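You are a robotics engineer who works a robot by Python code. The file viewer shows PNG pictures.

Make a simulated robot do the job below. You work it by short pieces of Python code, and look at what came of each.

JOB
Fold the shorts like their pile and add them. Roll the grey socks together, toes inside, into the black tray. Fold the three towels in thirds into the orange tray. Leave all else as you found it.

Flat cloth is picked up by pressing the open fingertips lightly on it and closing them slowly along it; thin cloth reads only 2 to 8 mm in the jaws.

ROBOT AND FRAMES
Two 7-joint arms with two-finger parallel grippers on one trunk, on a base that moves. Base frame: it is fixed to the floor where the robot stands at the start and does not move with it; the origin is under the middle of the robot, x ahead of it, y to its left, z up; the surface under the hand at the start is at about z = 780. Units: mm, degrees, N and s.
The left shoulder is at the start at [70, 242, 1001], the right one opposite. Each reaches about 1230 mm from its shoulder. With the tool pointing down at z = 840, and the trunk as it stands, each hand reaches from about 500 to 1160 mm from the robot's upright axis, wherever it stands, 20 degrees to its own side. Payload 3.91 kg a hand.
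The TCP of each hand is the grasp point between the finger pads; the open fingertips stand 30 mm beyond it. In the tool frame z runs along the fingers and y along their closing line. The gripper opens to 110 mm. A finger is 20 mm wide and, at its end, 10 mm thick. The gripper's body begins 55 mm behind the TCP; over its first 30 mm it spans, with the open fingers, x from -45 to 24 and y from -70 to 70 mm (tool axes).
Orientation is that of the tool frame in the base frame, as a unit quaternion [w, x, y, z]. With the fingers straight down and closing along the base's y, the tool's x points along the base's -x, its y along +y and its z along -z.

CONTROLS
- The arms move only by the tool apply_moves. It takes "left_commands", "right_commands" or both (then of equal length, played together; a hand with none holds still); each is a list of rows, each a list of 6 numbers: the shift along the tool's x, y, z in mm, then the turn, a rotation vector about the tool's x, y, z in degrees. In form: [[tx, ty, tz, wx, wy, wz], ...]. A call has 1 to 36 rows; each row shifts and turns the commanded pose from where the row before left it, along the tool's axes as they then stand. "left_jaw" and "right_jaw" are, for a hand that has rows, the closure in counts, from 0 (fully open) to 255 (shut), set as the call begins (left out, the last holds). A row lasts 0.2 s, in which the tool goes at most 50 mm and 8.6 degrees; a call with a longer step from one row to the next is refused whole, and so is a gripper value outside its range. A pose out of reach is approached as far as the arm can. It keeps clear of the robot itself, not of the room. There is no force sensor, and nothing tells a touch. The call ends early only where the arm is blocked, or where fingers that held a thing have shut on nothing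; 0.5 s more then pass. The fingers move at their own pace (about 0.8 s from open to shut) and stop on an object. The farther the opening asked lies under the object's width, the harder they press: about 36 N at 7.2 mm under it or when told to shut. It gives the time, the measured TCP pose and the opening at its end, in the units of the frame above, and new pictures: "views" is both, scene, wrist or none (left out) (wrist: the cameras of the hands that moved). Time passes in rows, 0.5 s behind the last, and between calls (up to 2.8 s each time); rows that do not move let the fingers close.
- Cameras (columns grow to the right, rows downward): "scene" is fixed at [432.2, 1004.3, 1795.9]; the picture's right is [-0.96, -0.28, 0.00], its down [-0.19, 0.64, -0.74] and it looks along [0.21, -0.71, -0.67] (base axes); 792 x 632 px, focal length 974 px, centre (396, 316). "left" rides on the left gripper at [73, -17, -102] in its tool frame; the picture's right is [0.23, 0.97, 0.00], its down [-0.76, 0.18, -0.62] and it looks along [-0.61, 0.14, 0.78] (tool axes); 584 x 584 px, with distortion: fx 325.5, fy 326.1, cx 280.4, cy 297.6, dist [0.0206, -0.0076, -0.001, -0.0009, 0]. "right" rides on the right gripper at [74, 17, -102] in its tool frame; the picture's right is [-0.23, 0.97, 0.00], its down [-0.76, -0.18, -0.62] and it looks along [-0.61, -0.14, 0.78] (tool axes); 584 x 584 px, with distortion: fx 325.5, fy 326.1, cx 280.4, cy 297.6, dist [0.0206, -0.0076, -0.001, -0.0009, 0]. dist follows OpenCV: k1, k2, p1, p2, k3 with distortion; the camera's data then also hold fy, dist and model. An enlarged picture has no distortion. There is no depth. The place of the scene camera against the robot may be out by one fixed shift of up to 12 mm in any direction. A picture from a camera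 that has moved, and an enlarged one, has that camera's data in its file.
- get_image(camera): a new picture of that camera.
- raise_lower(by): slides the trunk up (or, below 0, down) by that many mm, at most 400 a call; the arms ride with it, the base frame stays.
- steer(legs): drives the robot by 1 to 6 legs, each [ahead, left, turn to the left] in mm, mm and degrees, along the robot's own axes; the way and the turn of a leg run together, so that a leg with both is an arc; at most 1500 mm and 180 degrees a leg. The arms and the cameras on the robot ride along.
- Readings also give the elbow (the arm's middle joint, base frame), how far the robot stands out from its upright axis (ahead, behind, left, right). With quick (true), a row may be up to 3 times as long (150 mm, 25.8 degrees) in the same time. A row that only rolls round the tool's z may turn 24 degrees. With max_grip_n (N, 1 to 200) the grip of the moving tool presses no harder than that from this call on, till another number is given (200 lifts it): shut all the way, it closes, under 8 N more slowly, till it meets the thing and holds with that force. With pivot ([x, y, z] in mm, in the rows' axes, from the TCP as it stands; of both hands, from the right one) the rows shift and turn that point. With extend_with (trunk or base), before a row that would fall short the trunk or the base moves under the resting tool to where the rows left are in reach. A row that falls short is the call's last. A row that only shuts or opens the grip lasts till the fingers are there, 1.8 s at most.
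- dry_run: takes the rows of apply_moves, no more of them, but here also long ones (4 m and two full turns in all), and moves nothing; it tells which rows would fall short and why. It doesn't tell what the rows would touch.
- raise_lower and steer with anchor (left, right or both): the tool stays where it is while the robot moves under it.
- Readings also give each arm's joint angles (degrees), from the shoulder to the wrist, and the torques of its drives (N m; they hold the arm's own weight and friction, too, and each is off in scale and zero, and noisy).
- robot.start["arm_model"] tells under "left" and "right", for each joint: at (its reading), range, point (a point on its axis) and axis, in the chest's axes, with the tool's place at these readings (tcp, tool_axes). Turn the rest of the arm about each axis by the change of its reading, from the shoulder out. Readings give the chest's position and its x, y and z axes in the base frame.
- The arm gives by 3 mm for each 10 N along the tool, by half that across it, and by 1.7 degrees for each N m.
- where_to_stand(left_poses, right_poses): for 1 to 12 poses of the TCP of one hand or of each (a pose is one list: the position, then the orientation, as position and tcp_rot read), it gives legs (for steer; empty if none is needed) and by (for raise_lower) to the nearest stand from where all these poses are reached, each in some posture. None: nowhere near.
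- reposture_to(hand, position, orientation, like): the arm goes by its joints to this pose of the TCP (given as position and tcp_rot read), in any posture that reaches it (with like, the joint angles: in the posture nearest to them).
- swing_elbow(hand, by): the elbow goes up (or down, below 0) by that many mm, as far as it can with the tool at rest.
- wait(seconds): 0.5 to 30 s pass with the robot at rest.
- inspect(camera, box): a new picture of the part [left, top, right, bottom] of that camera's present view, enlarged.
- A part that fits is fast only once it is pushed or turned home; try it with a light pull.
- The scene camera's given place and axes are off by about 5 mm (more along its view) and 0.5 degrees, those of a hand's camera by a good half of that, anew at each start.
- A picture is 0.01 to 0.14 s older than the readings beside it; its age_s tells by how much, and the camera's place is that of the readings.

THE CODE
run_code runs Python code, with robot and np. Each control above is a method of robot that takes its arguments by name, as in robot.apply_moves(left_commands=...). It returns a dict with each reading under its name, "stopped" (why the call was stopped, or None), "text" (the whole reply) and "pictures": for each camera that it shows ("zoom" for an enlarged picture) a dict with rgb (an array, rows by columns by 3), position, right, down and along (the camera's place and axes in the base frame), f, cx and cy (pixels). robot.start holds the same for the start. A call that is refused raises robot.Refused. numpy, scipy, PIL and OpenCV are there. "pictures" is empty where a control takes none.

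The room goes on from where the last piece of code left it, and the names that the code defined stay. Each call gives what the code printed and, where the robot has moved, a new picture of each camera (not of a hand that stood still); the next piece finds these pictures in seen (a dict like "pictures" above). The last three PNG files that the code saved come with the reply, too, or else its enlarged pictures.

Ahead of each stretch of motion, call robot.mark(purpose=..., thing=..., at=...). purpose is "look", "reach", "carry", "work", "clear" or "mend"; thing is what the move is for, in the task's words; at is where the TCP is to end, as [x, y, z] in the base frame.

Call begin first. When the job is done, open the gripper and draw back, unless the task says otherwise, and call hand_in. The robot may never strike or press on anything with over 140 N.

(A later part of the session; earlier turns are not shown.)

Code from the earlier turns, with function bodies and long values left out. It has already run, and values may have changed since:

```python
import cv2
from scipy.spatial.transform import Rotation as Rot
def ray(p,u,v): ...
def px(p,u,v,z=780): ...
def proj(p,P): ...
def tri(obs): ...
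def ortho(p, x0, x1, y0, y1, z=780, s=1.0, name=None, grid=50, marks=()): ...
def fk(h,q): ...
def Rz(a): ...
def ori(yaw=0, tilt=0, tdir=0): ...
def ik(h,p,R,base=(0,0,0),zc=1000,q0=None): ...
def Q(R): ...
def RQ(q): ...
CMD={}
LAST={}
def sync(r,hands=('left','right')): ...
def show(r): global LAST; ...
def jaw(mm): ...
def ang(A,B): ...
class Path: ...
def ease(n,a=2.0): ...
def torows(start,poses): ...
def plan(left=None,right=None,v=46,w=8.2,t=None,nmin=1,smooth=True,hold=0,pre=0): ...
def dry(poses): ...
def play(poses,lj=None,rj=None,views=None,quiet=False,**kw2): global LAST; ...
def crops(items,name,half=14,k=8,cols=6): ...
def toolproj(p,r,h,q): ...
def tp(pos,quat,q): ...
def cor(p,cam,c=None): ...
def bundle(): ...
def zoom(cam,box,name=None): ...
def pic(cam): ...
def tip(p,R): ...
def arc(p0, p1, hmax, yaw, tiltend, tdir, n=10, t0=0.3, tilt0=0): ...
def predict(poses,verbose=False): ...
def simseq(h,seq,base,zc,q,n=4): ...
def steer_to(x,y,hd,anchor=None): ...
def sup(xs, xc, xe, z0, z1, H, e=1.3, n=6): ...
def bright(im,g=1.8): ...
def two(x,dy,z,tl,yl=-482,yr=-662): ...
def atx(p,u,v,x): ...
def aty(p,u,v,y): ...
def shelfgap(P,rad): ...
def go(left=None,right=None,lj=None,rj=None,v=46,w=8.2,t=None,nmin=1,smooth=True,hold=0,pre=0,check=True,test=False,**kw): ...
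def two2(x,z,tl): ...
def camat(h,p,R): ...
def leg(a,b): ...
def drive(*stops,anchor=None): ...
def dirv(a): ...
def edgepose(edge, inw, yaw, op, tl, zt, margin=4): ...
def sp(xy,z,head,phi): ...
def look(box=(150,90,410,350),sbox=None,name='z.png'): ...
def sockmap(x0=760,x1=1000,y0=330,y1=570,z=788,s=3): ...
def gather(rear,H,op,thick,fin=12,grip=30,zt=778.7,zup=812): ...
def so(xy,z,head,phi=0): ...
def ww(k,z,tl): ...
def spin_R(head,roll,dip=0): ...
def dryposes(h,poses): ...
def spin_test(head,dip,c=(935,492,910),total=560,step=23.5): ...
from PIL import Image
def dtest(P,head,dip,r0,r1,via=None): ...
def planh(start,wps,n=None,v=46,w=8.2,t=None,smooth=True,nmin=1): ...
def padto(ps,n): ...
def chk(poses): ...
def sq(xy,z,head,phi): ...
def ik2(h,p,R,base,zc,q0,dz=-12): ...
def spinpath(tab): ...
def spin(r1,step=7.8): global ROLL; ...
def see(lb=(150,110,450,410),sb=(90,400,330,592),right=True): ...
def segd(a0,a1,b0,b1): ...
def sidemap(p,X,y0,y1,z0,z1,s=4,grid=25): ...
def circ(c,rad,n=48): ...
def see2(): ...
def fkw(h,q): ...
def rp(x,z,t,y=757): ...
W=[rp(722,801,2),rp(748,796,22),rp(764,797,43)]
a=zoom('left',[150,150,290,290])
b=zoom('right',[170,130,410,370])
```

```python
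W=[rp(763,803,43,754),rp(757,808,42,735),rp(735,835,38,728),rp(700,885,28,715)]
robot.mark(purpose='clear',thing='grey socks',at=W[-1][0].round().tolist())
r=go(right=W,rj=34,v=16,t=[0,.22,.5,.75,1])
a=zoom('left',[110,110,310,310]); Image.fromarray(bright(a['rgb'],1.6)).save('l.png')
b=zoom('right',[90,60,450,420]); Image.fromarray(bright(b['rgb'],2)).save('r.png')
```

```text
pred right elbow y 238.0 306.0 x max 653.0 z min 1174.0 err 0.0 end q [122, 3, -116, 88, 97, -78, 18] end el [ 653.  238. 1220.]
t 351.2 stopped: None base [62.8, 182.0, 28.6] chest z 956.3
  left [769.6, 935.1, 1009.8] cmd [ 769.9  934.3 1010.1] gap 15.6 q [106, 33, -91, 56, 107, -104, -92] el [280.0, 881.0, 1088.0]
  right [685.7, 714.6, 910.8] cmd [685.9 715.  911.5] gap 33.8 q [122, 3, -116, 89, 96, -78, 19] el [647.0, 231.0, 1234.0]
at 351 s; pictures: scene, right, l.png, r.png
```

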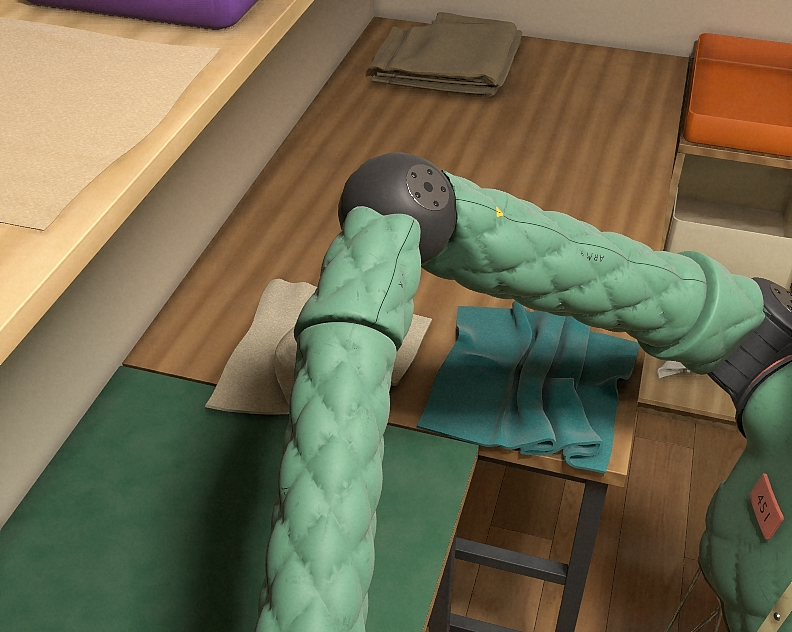

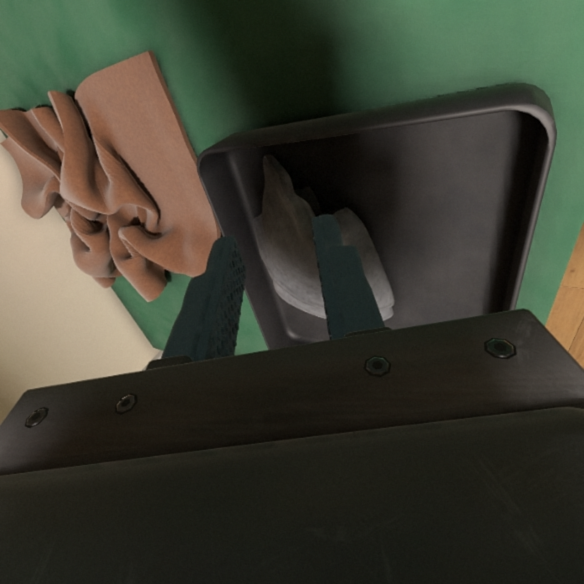

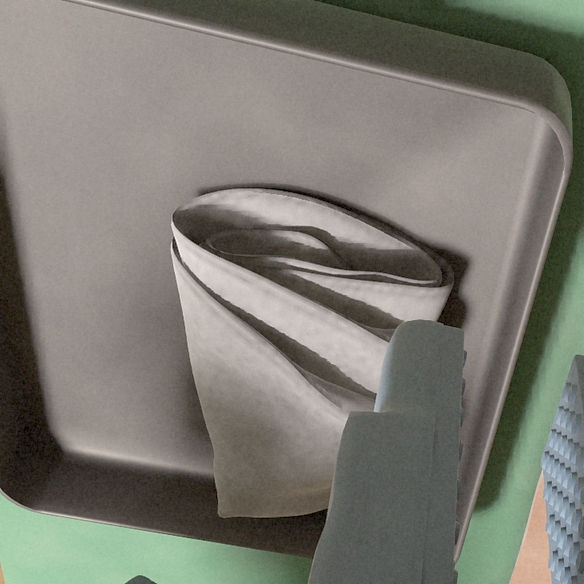

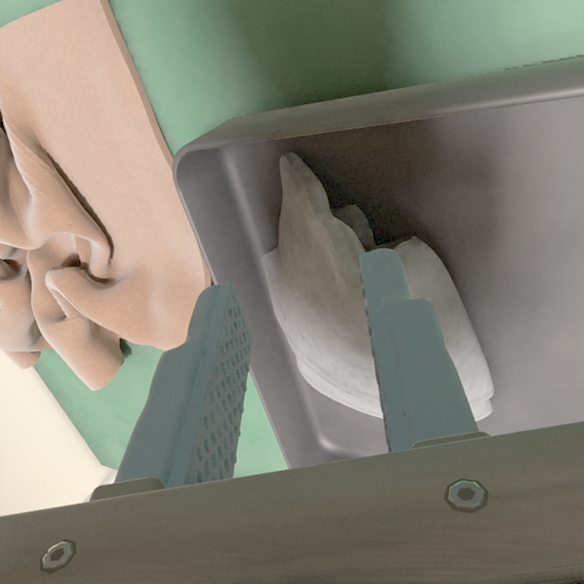

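```python
A=ortho(pic('left'),640,820,680,900,z=800,s=3,grid=25); B=ortho(pic('right'),640,820,680,900,z=800,s=3,grid=25)
Image.fromarray(np.hstack([bright(A,1.4),bright(B,2.5)])).save('o1.png')
b=zoom('right',[220,130,430,340]); Image.fromarray(bright(b['rgb'],2.2)).save('r.png')
```

```text
at 351 s; pictures: o1.png, r.png
```

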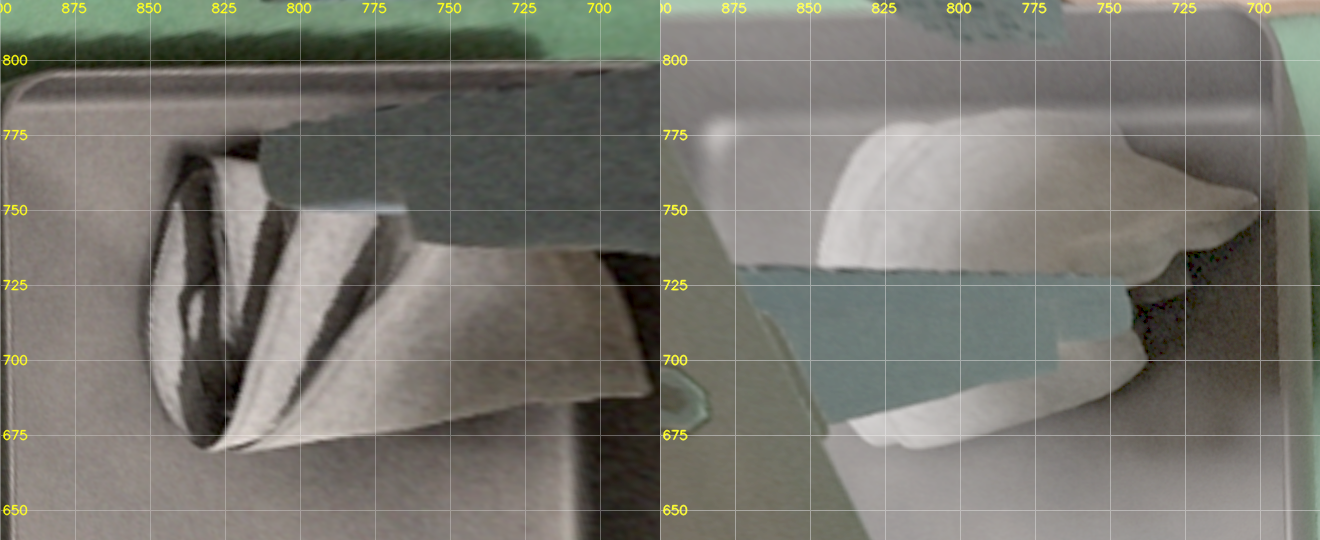

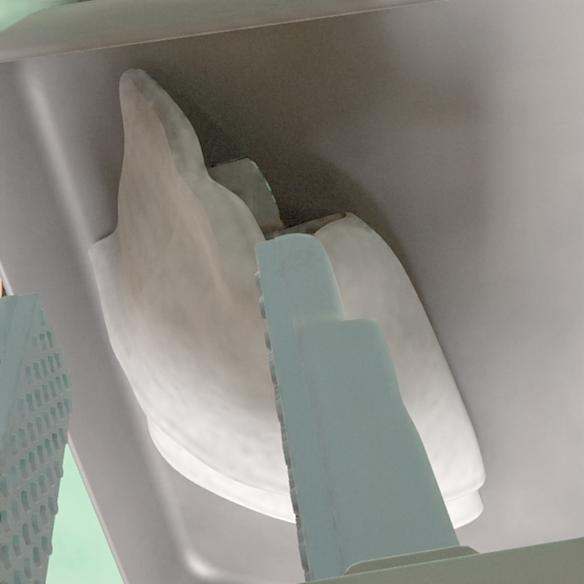

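```python
robot.mark(purpose='reach',thing='terracotta towel',at=[810,640,990])
r=go(left=[(np.array([850,905,1000.]),ori(-90,5,270))],right=[(np.array([740,680,970.]),ori(90,14,0)),(np.array([810,640,990.]),ori(90,0,0))],lj=40,rj=40)
pl=pic('left'); pr=pic('right')
A=ortho(pl,600,1115,580,920,z=795,s=1.8); B=ortho(pr,600,1115,580,920,z=795,s=1.8)
Image.fromarray(np.hstack([bright(A,1.2),bright(B,1.6)])).save('o1.png')
def zb(cam,p,P,half):
    u,v=proj(p,np.array(P,float)); return zoom(cam,[int(max(0,u-half)),int(max(0,v-half)),int(min(583,u+half)),int(min(583,v+half))])
a=zb('left',pl,(730,785,800),95); b=zb('right',pr,(730,785,800),95)
Image.fromarray(bright(a['rgb'],1.5)).save('l.png'); Image.fromarray(bright(b['rgb'],2)).save('r.png')
```

```text
pred left elbow y 817.0 877.0 x max 373.0 z min 1077.0 err 0.0 end q [105, 22, -94, 42, 103, -103, -97] end el [ 373.  817. 1081.]
 pred right elbow y 148.0 230.0 x max 719.0 z min 1172.0 err 0.0 end q [116, 15, -107, 73, 117, -89, -7] end el [ 719.  148. 1172.]
t 352.9 stopped: None base [62.7, 182.0, 28.6] chest z 955.6
  left [849.6, 905.7, 1000.0] cmd [ 850.  905. 1000.] gap 40.7 q [106, 23, -93, 44, 103, -102, -96] el [358.0, 822.0, 1091.0]
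  right [808.8, 639.9, 989.9] cmd [810. 640. 990.] gap 39.8 q [117, 15, -107, 75, 117, -88, -6] el [711.0, 139.0, 1188.0]
at 353 s; pictures: scene, right, left, o1.png, l.png, r.png
```

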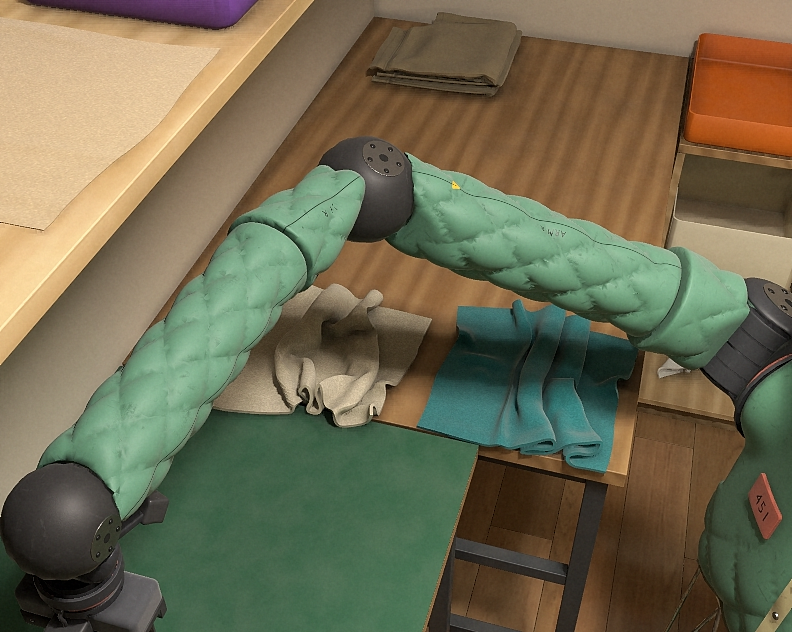

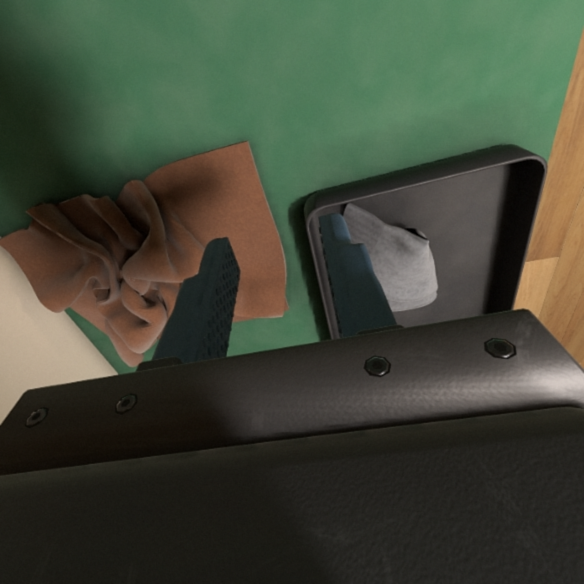

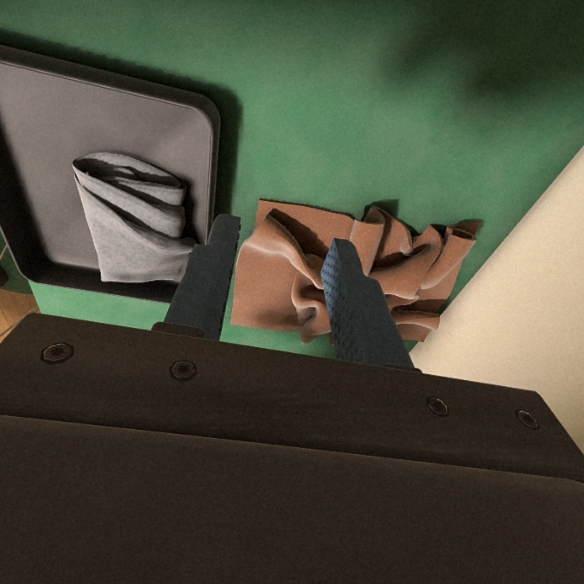

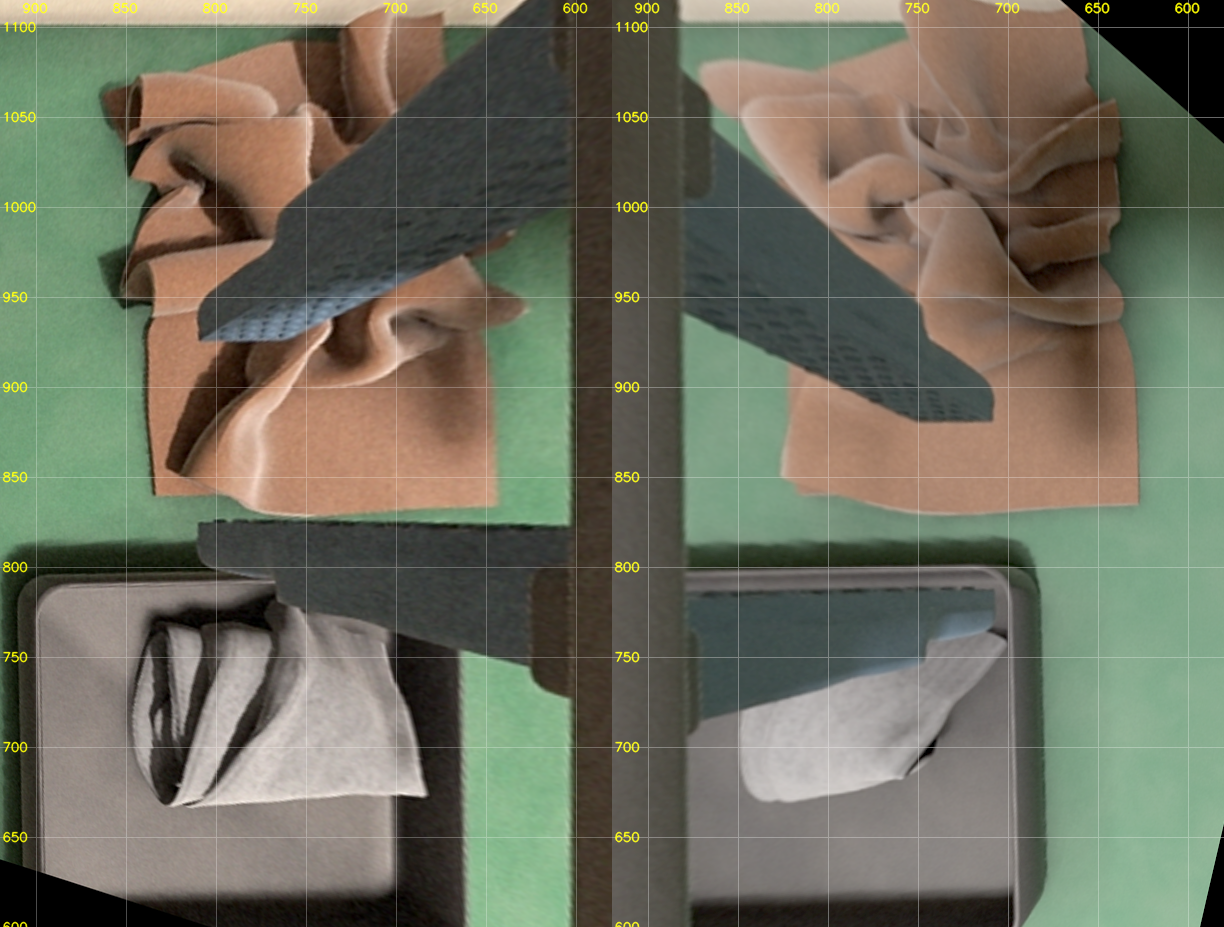

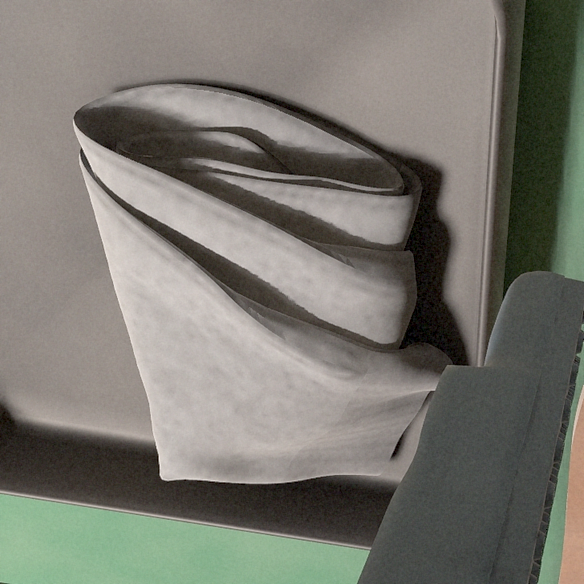

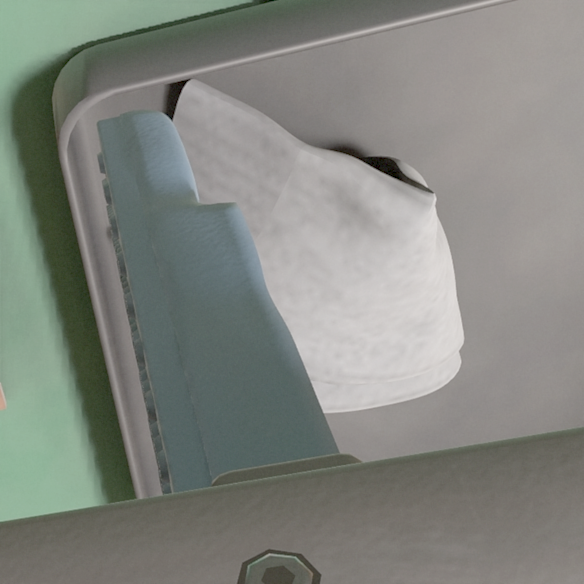

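```python
print('tip top',tri([(a,161,479),(b,436,197)]))
print('base near',tri([(a,76,125),(b,458,362)]))
for nm,p_,uv,z in [('cuff corner',b,(190,81),790),('inner bump',b,(395,160),800),('base bottom',a,(180,85),786),('base far',a,(415,195),800),('toe',a,(245,130),797)]:
    print(nm,px(p_,*uv,z).round())
a2=zb('left',pl,(725,835,800),55); Image.fromarray(cv2.resize(bright(a2['rgb'],1.8)[::-1,::-1],None,fx=1.5,fy=1.5,interpolation=cv2.INTER_CUBIC)).save('l.png')
```

```text
tip top (array([698.21239287, 730.01694399, 841.02018614]), [0.5, 0.5])
base near (array([671.95682142, 828.75479966, 800.61143633]), [0.7, 0.7])
cuff corner [757. 704. 790.]
inner bump [697. 740. 800.]
base bottom [696. 841. 786.]
base far [769. 830. 800.]
toe [718. 837. 797.]
at 353 s; pictures: l.png
```

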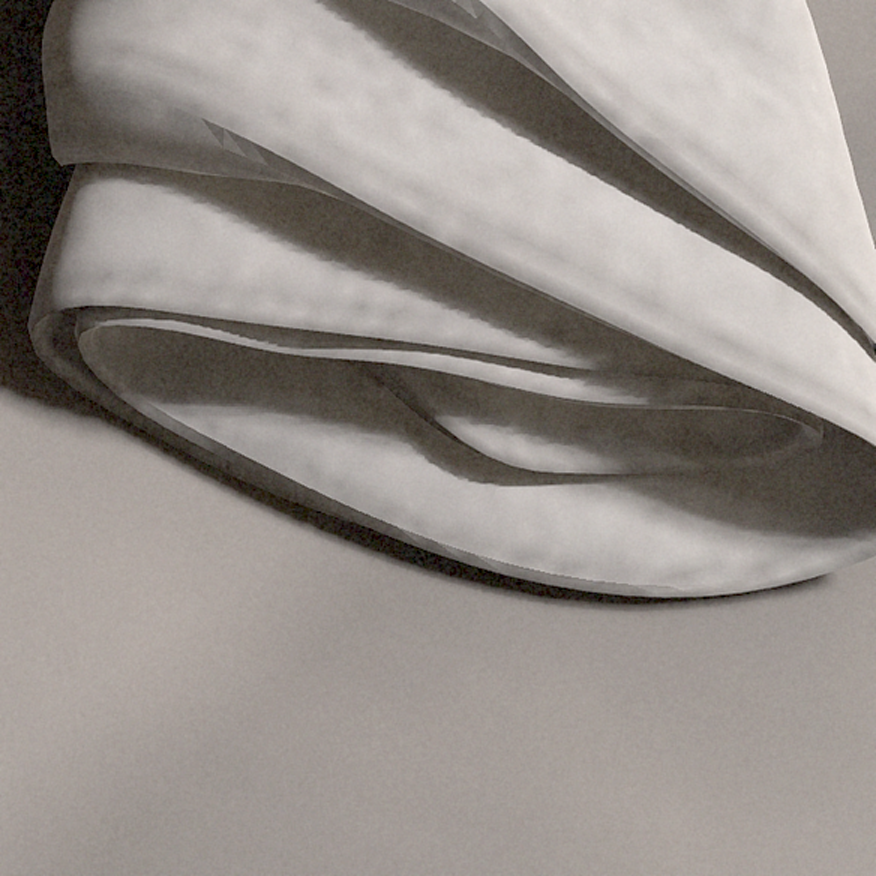

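```python
W=[(np.array([740,705,965.]),ori(90,14,0)),rp(700,874,28,758),rp(720,839,30,761),rp(738,808,30,761)]
robot.mark(purpose='mend',thing='grey socks',at=W[-1][0].round().tolist())
r=go(right=W,rj=66,v=30)
pl=pic('left'); a=zb('left',pl,(730,785,810),100); b=zoom('right',[130,110,450,430])
Image.fromarray(np.hstack([bright(a['rgb'],1.6)[::-1,::-1],bright(b['rgb'],3)])).save('z.png')
```

```text
pred right elbow y 151.0 290.0 x max 716.0 z min 1167.0 err 0.0 end q [116, -2, -120, 80, 93, -74, 17] end el [ 653.  290. 1167.]
t 355.7 stopped: None base [62.7, 182.0, 28.6] chest z 956.0
  left [848.6, 904.9, 1001.6] cmd [ 850.  905. 1000.] gap 40.7 q [106, 23, -93, 44, 103, -102, -96] el [360.0, 821.0, 1092.0]
  right [720.0, 760.6, 839.3] cmd [723. 761. 834.] gap 65.3 q [117, -2, -120, 81, 93, -74, 18] el [646.0, 283.0, 1184.0]
at 356 s; pictures: scene, right, z.png
```

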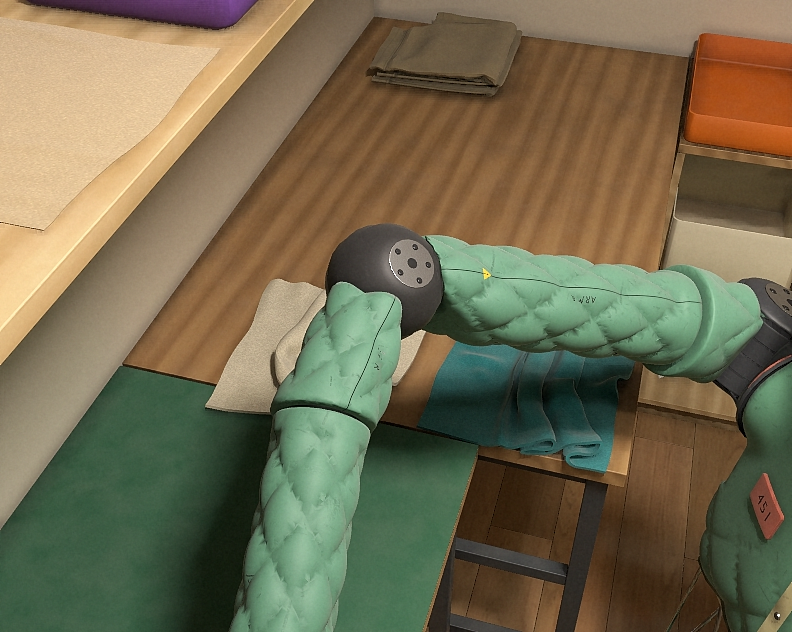

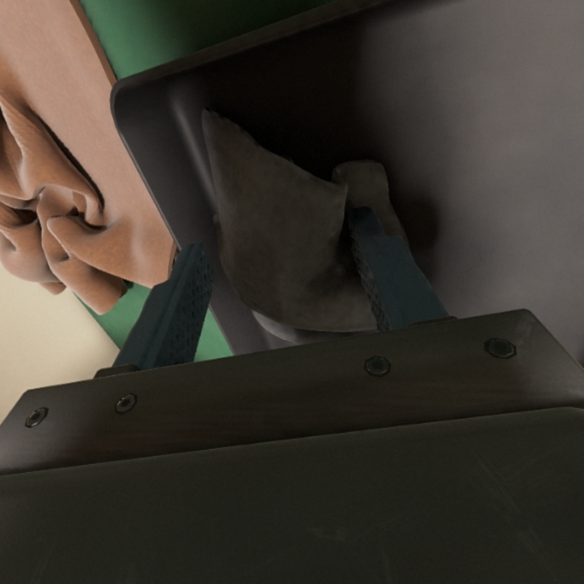

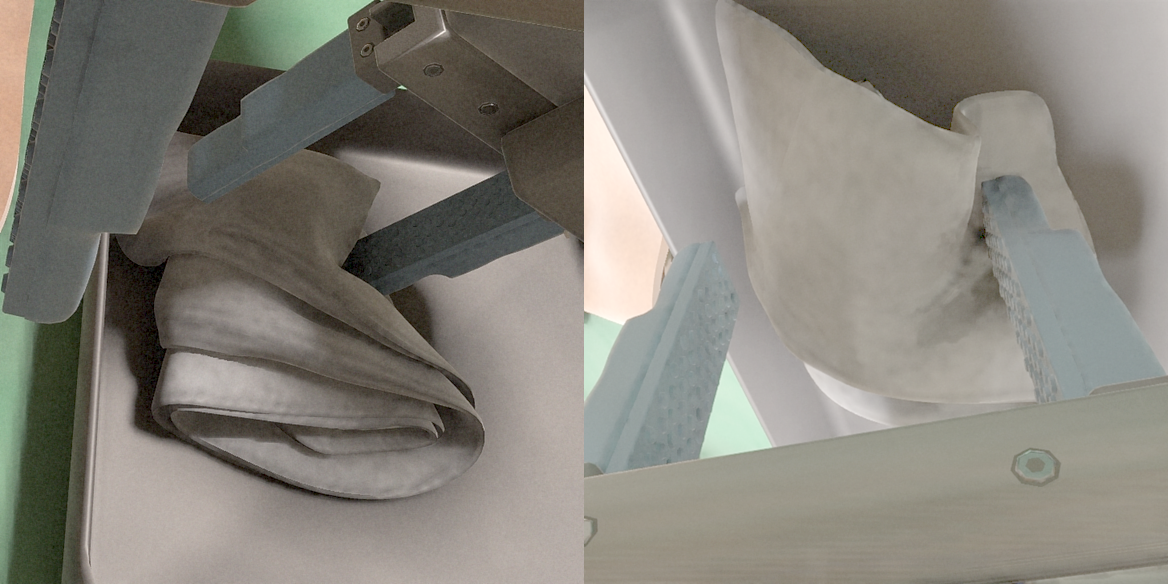

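```python
W=[rp(724,835,26,761),rp(719,838,12,760),rp(724,815,7,759),rp(726,795,5,759)]
robot.mark(purpose='mend',thing='grey socks',at=W[-1][0].round().tolist())
r=go(right=W[:1],v=20,quiet=True)
r=go(right=W[1:],rj=102,v=16)
pl=pic('left'); a=zb('left',pl,(730,785,810),100); b=zoom('right',[90,70,490,470])
Image.fromarray(np.hstack([bright(a['rgb'],1.6)[::-1,::-1],bright(b['rgb'],3)])).save('z.png')
```

```text
pred right elbow y 282.0 286.0 x max 654.0 z min 1172.0 err 0.0 end q [116, -2, -117, 79, 97, -76, 15] end el [ 654.  282. 1175.]
 pred right elbow y 267.0 281.0 x max 694.0 z min 1107.0 err 0.0 end q [108, 2, -111, 72, 110, -78, 4] end el [ 694.  267. 1107.]
t 360.4 stopped: None base [62.8, 182.0, 28.6] chest z 955.7
  left [849.9, 905.5, 1000.0] cmd [ 850.  905. 1000.] gap 40.7 q [106, 23, -93, 45, 103, -102, -96] el [359.0, 821.0, 1092.0]
  right [723.0, 758.6, 823.9] cmd [723.4 759.  824.9] gap 101.9 q [109, 3, -111, 73, 108, -78, 4] el [690.0, 260.0, 1118.0]
at 360 s; pictures: scene, right, z.png
```

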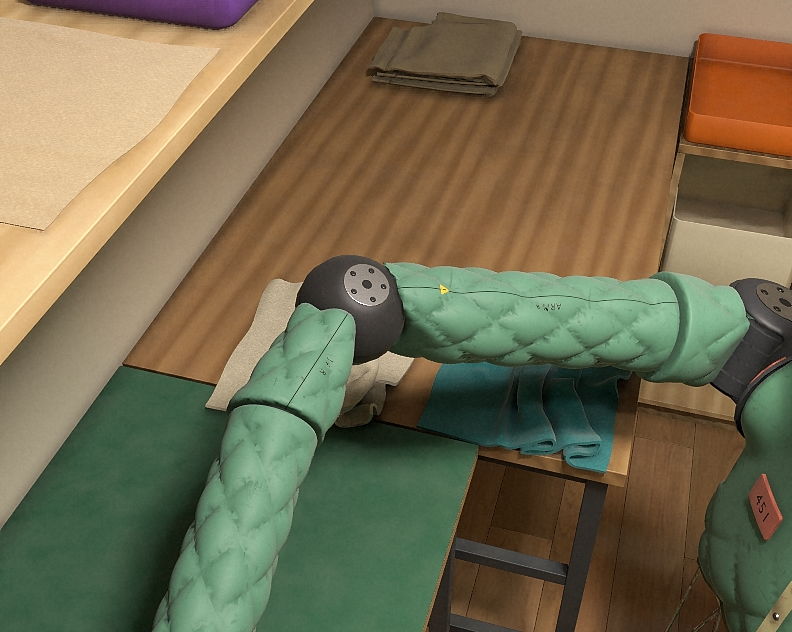

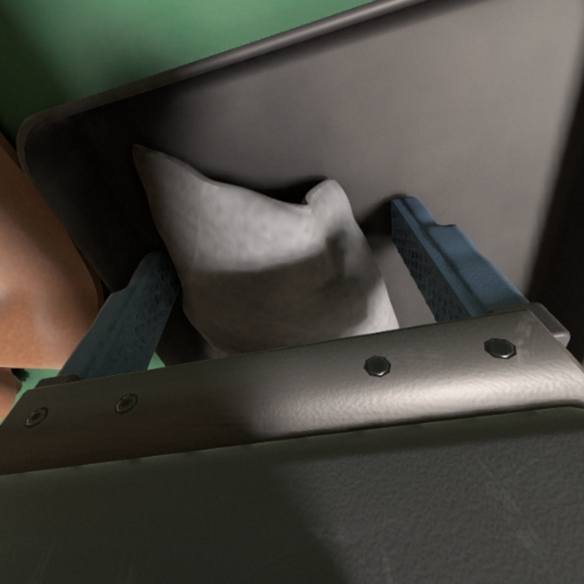

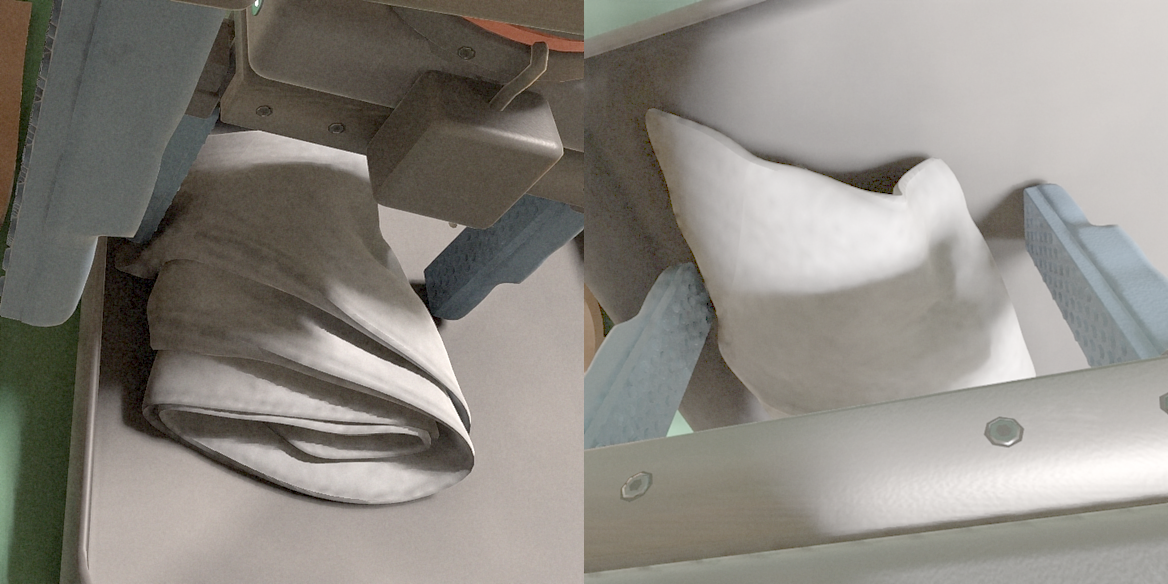

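```python
r=go(right=[rp(727,790,0,759)],v=10,check=False,quiet=True)
r=go(right=[rp(731,790,0,759)],rj=0,nmin=3,hold=4,check=False,max_grip_n=14)
pl=pic('left'); a=zb('left',pl,(730,785,810),100); b=zoom('right',[130,110,450,430])
Image.fromarray(np.hstack([bright(a['rgb'],1.6)[::-1,::-1],bright(b['rgb'],2.5)])).save('z.png')
```

```text
t 367.2 stopped: None base [62.8, 182.0, 28.6] chest z 955.0
  left [849.9, 905.4, 1000.0] cmd [ 850.  905. 1000.] gap 40.7 q [106, 23, -93, 44, 103, -102, -96] el [359.0, 821.0, 1091.0]
  right [730.5, 758.8, 819.4] cmd [731. 759. 820.] gap 21.4 q [107, 3, -109, 71, 112, -79, 1] el [696.0, 258.0, 1102.0]
at 367 s; pictures: scene, right, z.png
```

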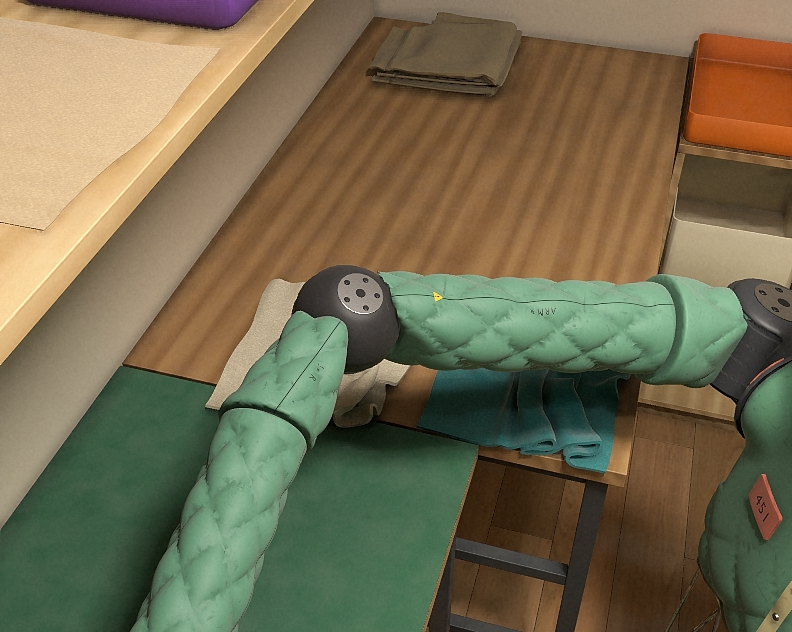

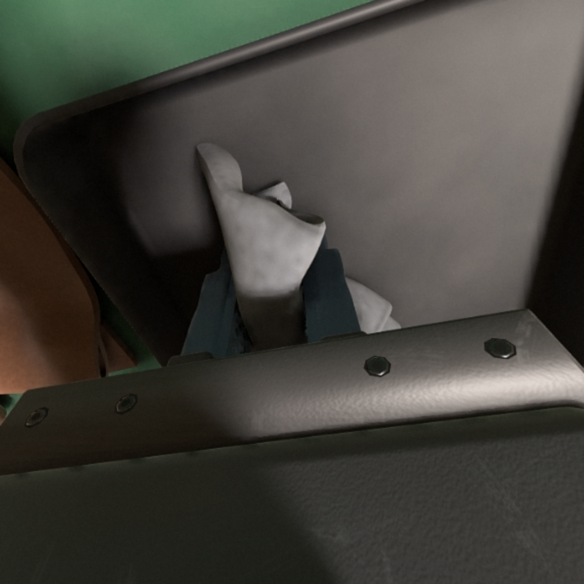

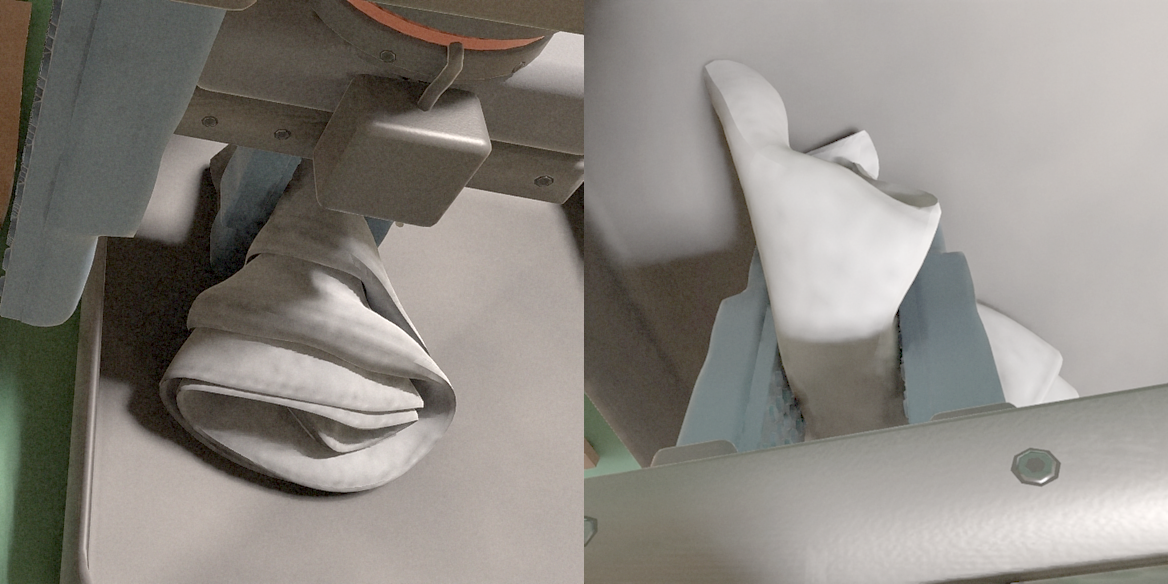

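```python
HS2=330; RP=np.array([915,375,945.])
Rr=ori(HS2-180)
R1=planh(CMD['right'],[rp(733,850,0,757),(np.array([770,660,945.]),ori(100)),(np.array([860,480,950.]),ori(128)),(RP,Rr)],v=40)
Lp=RP-dirv(HS2)*158+[0,0,-4]
Lw=[(np.array([820,800,1005.]),spin_R(HS2,255,68)),(np.array([785,640,985.]),spin_R(HS2,290,36)),(Lp,spin_R(HS2,330,4))]
L1=[CMD['left']]*7+planh(CMD['left'],Lw)
n=max(len(L1),len(R1)); P1={'left':padto(L1,n),'right':padto(R1,n)}
o=chk(P1); print(o['left'][::3].round().astype(int))
print([int(segd(pl_+30*Rl[:,2],pl_-190*Rl[:,2],pr_-90*Rr_[:,0],pr_)) for (pl_,Rl),(pr_,Rr_) in zip(P1['left'],P1['right'])])
```

```text
left 25 rows max 33.6 7.7
right 25 rows max 39.9 5.9
 pred left elbow y 817.0 934.0 x max 373.0 z min 829.0 err 0.0 end q [73, 35, -70, 117, 35, -27, -104] end el [274. 895. 829.]
 pred right elbow y -98.0 265.0 x max 757.0 z min 1092.0 err 0.0 end q [113, 42, -104, 90, 107, -92, -75] end el [ 754.  -98. 1105.]
every row is in reach
[[ 373  817 1079    0  105   22  -93   42  103 -103  -97]
 [ 373  817 1079    0  105   22  -93   42  103 -103  -97]
 [ 373  817 1079    0  105   22  -93   42  103 -103  -97]
 [ 307  873 1066    0  104   31  -88   64  104  -91  -93]
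 [ 252  912 1033    0  100   39  -83   84  101  -74  -96]
 [ 222  931  993    0   95   43  -79   98   96  -58 -104]
 [ 221  934  958    0   90   43  -77  108   83  -42 -108]
 [ 247  920  896    0   82   40  -74  115   54  -31 -103]
 [ 274  895  829    0   73   35  -70  117   35  -27 -104]]
[191, 172, 155, 149, 156, 175, 197, 215, 218, 215, 214, 217, 223, 231, 240, 240, 222, 195, 167, 140, 112, 84, 58, 42, 38]
at 367 s; pictures: scene
```

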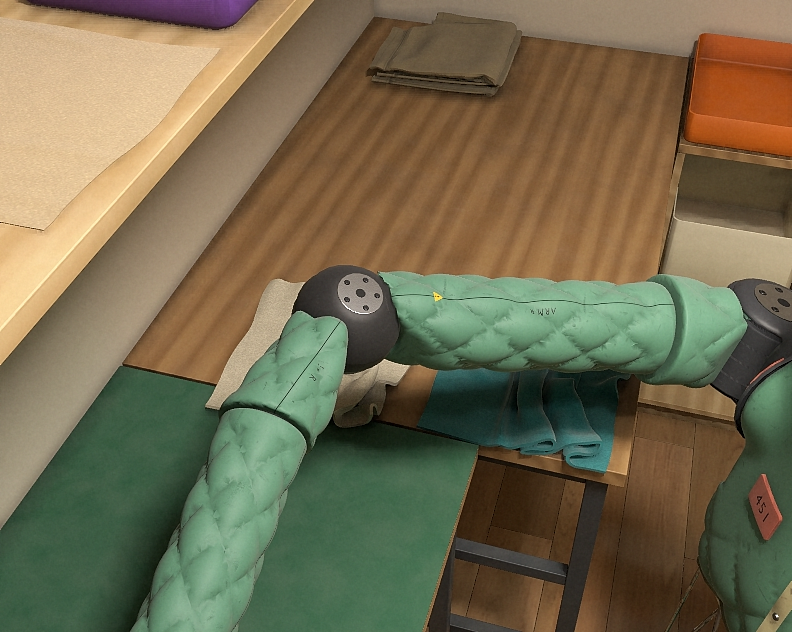

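```python
robot.mark(purpose='mend',thing='grey socks',at=RP.round().tolist())
r=play(P1,lj=16)
a=zoom('left',[150,40,450,340]); Image.fromarray(cv2.resize(bright(a['rgb'],1.6),None,fx=1.5,fy=1.5,interpolation=cv2.INTER_CUBIC)).save('l.png')
b=zoom('scene',[80,380,320,572]); Image.fromarray(bright(b['rgb'],1.5)).save('z.png')
```

```text
t 373.4 stopped: None base [62.8, 182.0, 28.6] chest z 958.9
  left [776.5, 455.1, 940.7] cmd [778.2 454.  941. ] gap 15.6 q [75, 36, -72, 117, 32, -26, -101] el [263.0, 897.0, 854.0]
  right [915.4, 374.6, 944.5] cmd [915. 375. 945.] gap 19.8 q [114, 42, -104, 91, 107, -91, -74] el [747.0, -104.0, 1121.0]
at 373 s; pictures: scene, right, left, l.png, z.png
```

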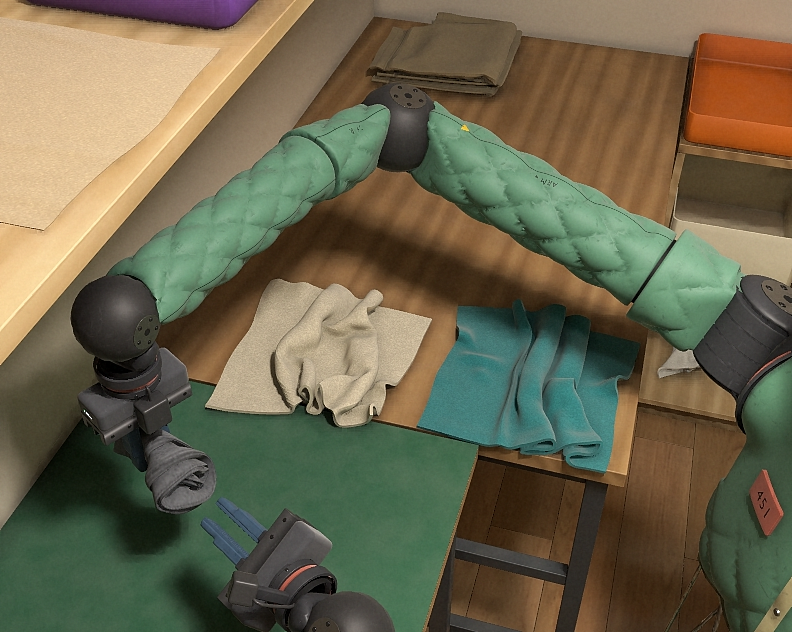

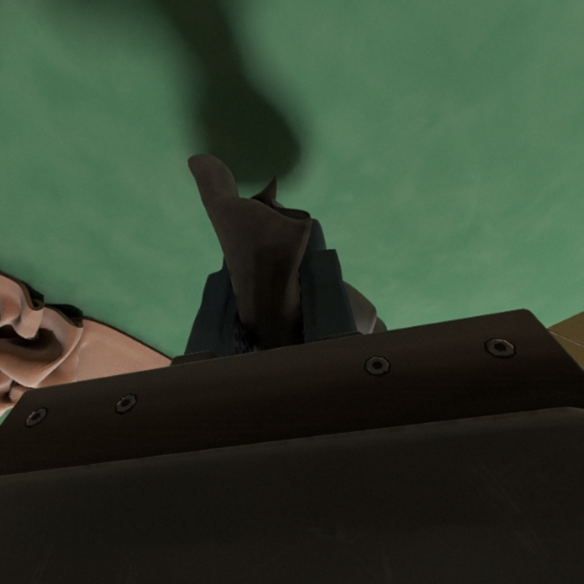

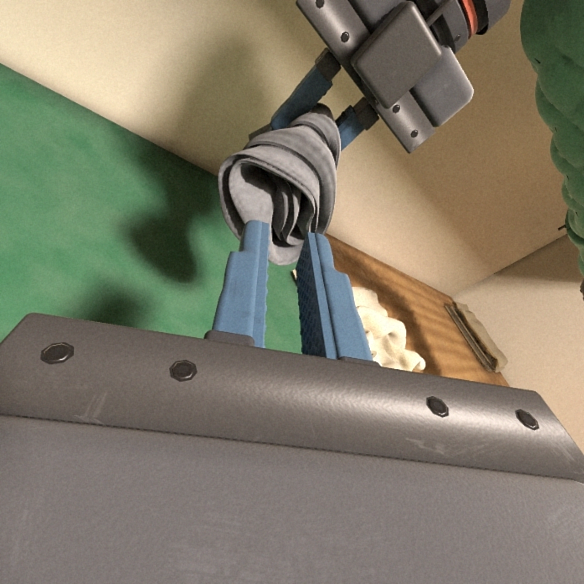

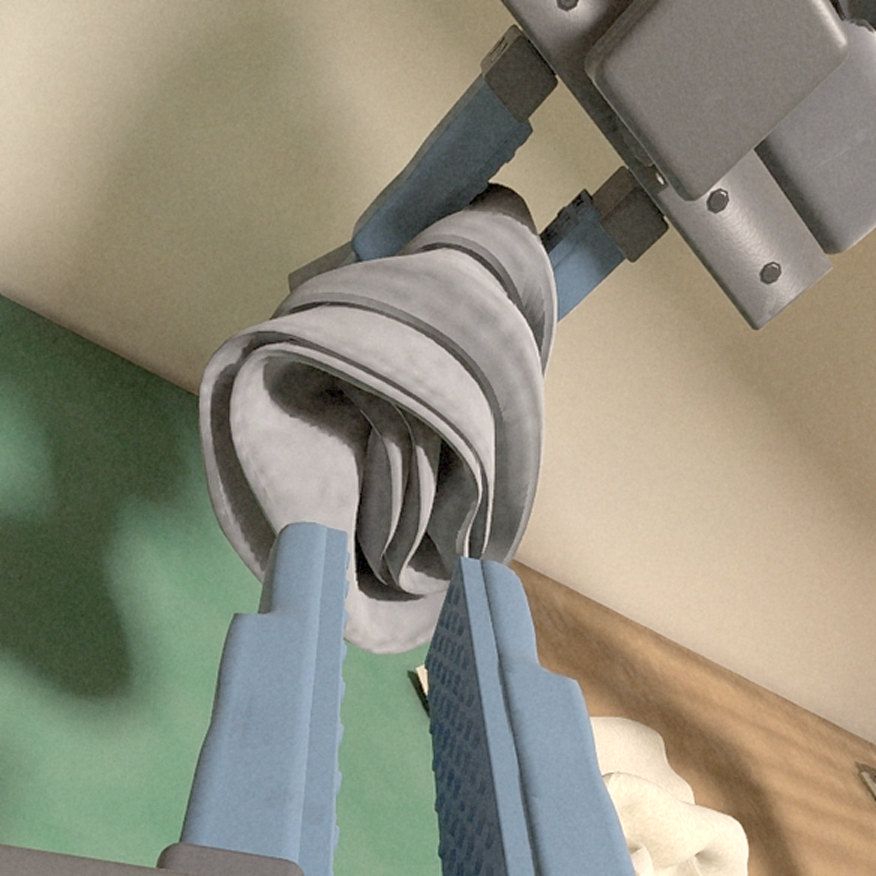

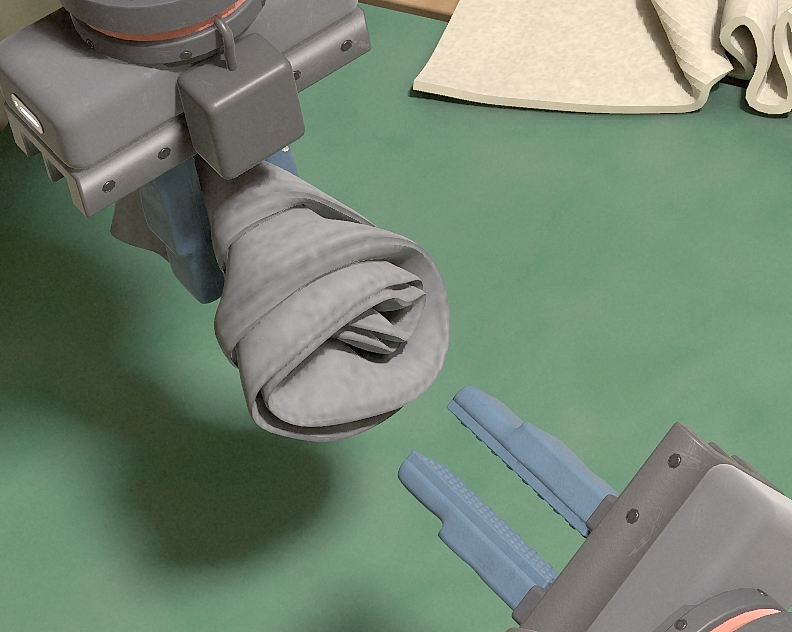

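```python
Pl=np.array(LAST['left_position']); RL=RQ(LAST['left_tcp_rot'])
def tl_(P): return (RL.T@(np.array(P)-Pl)).round(1)
for nm,u1,u2 in [('V',(392,588),(400,351)),('V2',(383,583),(389,353)),('leftfold',(243,362),(270,418)),('toe tip',(400,410),(352,327))]:
    P_,e=tri([(a,u1[0]/1.5,u1[1]/1.5),(b,*u2)]); print(nm,tl_(P_),e)
def axmap(p,d,half=50,s=7,c=(0,0)):
    n=2*half*s; ys=c[1]-half+(np.arange(n)+.5)/s; xs=c[0]+half-(np.arange(n)+.5)/s
    Y,X=np.meshgrid(ys,xs); P=Pl+X[...,None]*RL[:,0]+Y[...,None]*RL[:,1]+d*RL[:,2]
    uv=proj(p,P).astype(np.float32); im=bright(cv2.remap(np.ascontiguousarray(p['rgb']),uv[...,0],uv[...,1],cv2.INTER_CUBIC),1.5).copy(); ov=im.copy()
    for k in range(-60,61,10):
        r_=int((c[0]+half-k)*s); c_=int((k-c[1]+half)*s)
        cv2.line(ov,(0,r_),(n,r_),(255,255,255),1); cv2.line(ov,(c_,0),(c_,n),(255,255,255),1)
    im=cv2.addWeighted(im,.75,ov,.25,0)
    for k in range(-60,61,10):
        r_=int((c[0]+half-k)*s); c_=int((k-c[1]+half)*s)
        cv2.putText(im,str(k),(2,r_+4),0,.4,(255,255,0),1); cv2.putText(im,str(k),(c_-8,12),0,.4,(255,255,0),1)
    return im
Image.fromarray(np.hstack([axmap(a,85),axmap(b,85)])).save('o1.png')
print('right tcp',tl_(LAST['right_position']))
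```

```text
V [-27.3   6.5  89.9] [2.1, 2.1]
V2 [-28.    4.   93.4] [2.8, 2.8]
leftfold [ 15.2 -32.1  82.3] [1.4, 1.4]
toe tip [11.4  2.7 83.5] [3.1, 3.1]
right tcp [ 13.9   7.5 159.8]
at 373 s; pictures: o1.png
```

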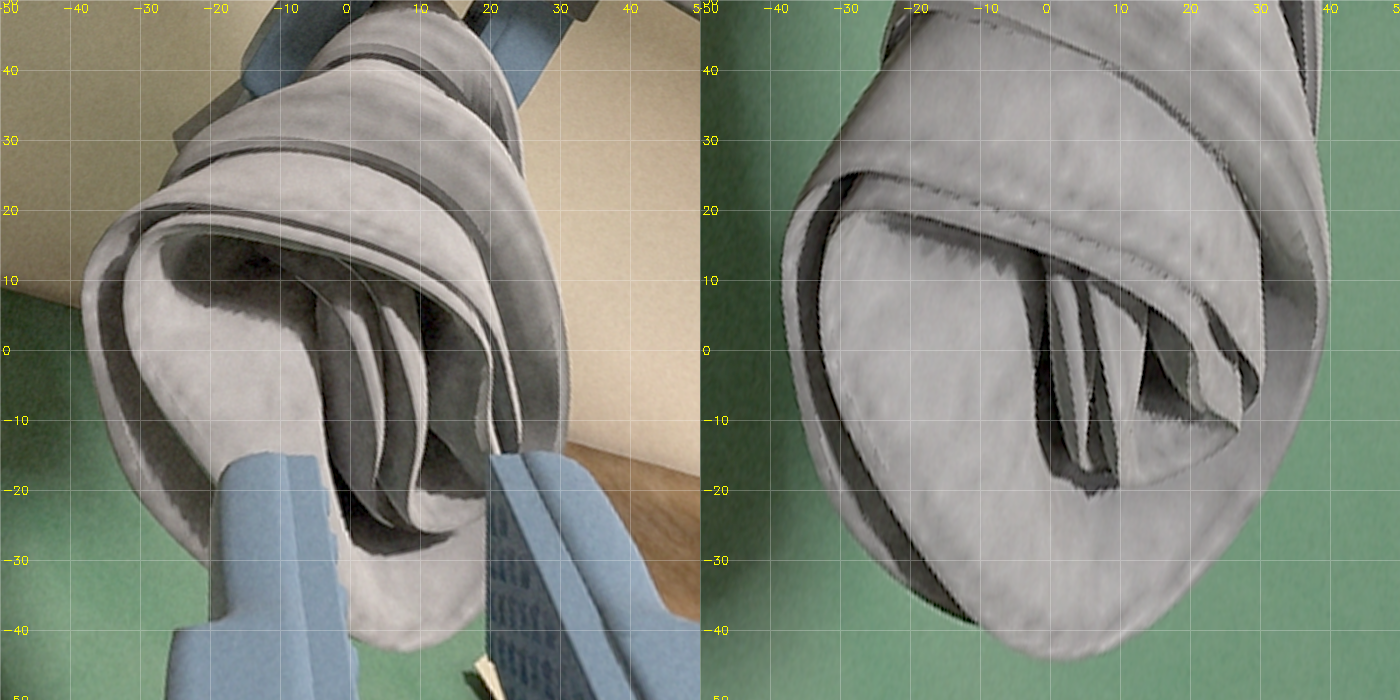

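```python
PL0=Pl.copy(); RL0=RL.copy()
Rin=RL0@Rot.from_rotvec(np.radians([5,7,0])).as_matrix(); print((RL0.T@Rin[:,2]).round(3))
def lt(x,y,d,R=None): return tip(PL0+RL0@np.array([x,y,d]),Rin if R is None else R)
off=np.array(LAST['left_position'])-CMD['left'][0]; print(off)
robot.mark(purpose='mend',thing='grey socks',at=lt(-8.5,4.6,78)[0].round().tolist())
r=go(left=[lt(-8.5,4.6,78)],v=16)
a=zoom('left',[190,120,390,320]); Image.fromarray(cv2.resize(bright(a['rgb'],1.7),None,fx=1.3,fy=1.3,interpolation=cv2.INTER_CUBIC)).save('l.png')
b=zoom('scene',[120,420,260,532]); Image.fromarray(bright(b['rgb'],1.5)).save('z.png')
```

```text
[ 0.122 -0.087  0.989]
[-1.6679862  1.1       -0.3      ]
 pred left elbow y 846.0 895.0 x max 319.0 z min 774.0 err 0.0 end q [67, 27, -66, 115, 18, -36, -96] end el [319. 846. 774.]
t 374.9 stopped: None base [62.8, 182.1, 28.6] chest z 958.9
  left [809.0, 420.3, 930.4] cmd [811.5 420.4 930.2] gap 15.6 q [67, 28, -66, 116, 17, -36, -97] el [309.0, 845.0, 781.0]
  right [915.4, 374.4, 944.6] cmd [915. 375. 945.] gap 19.8 q [114, 42, -104, 91, 107, -91, -74] el [747.0, -104.0, 1121.0]
at 375 s; pictures: scene, left, l.png, z.png
```

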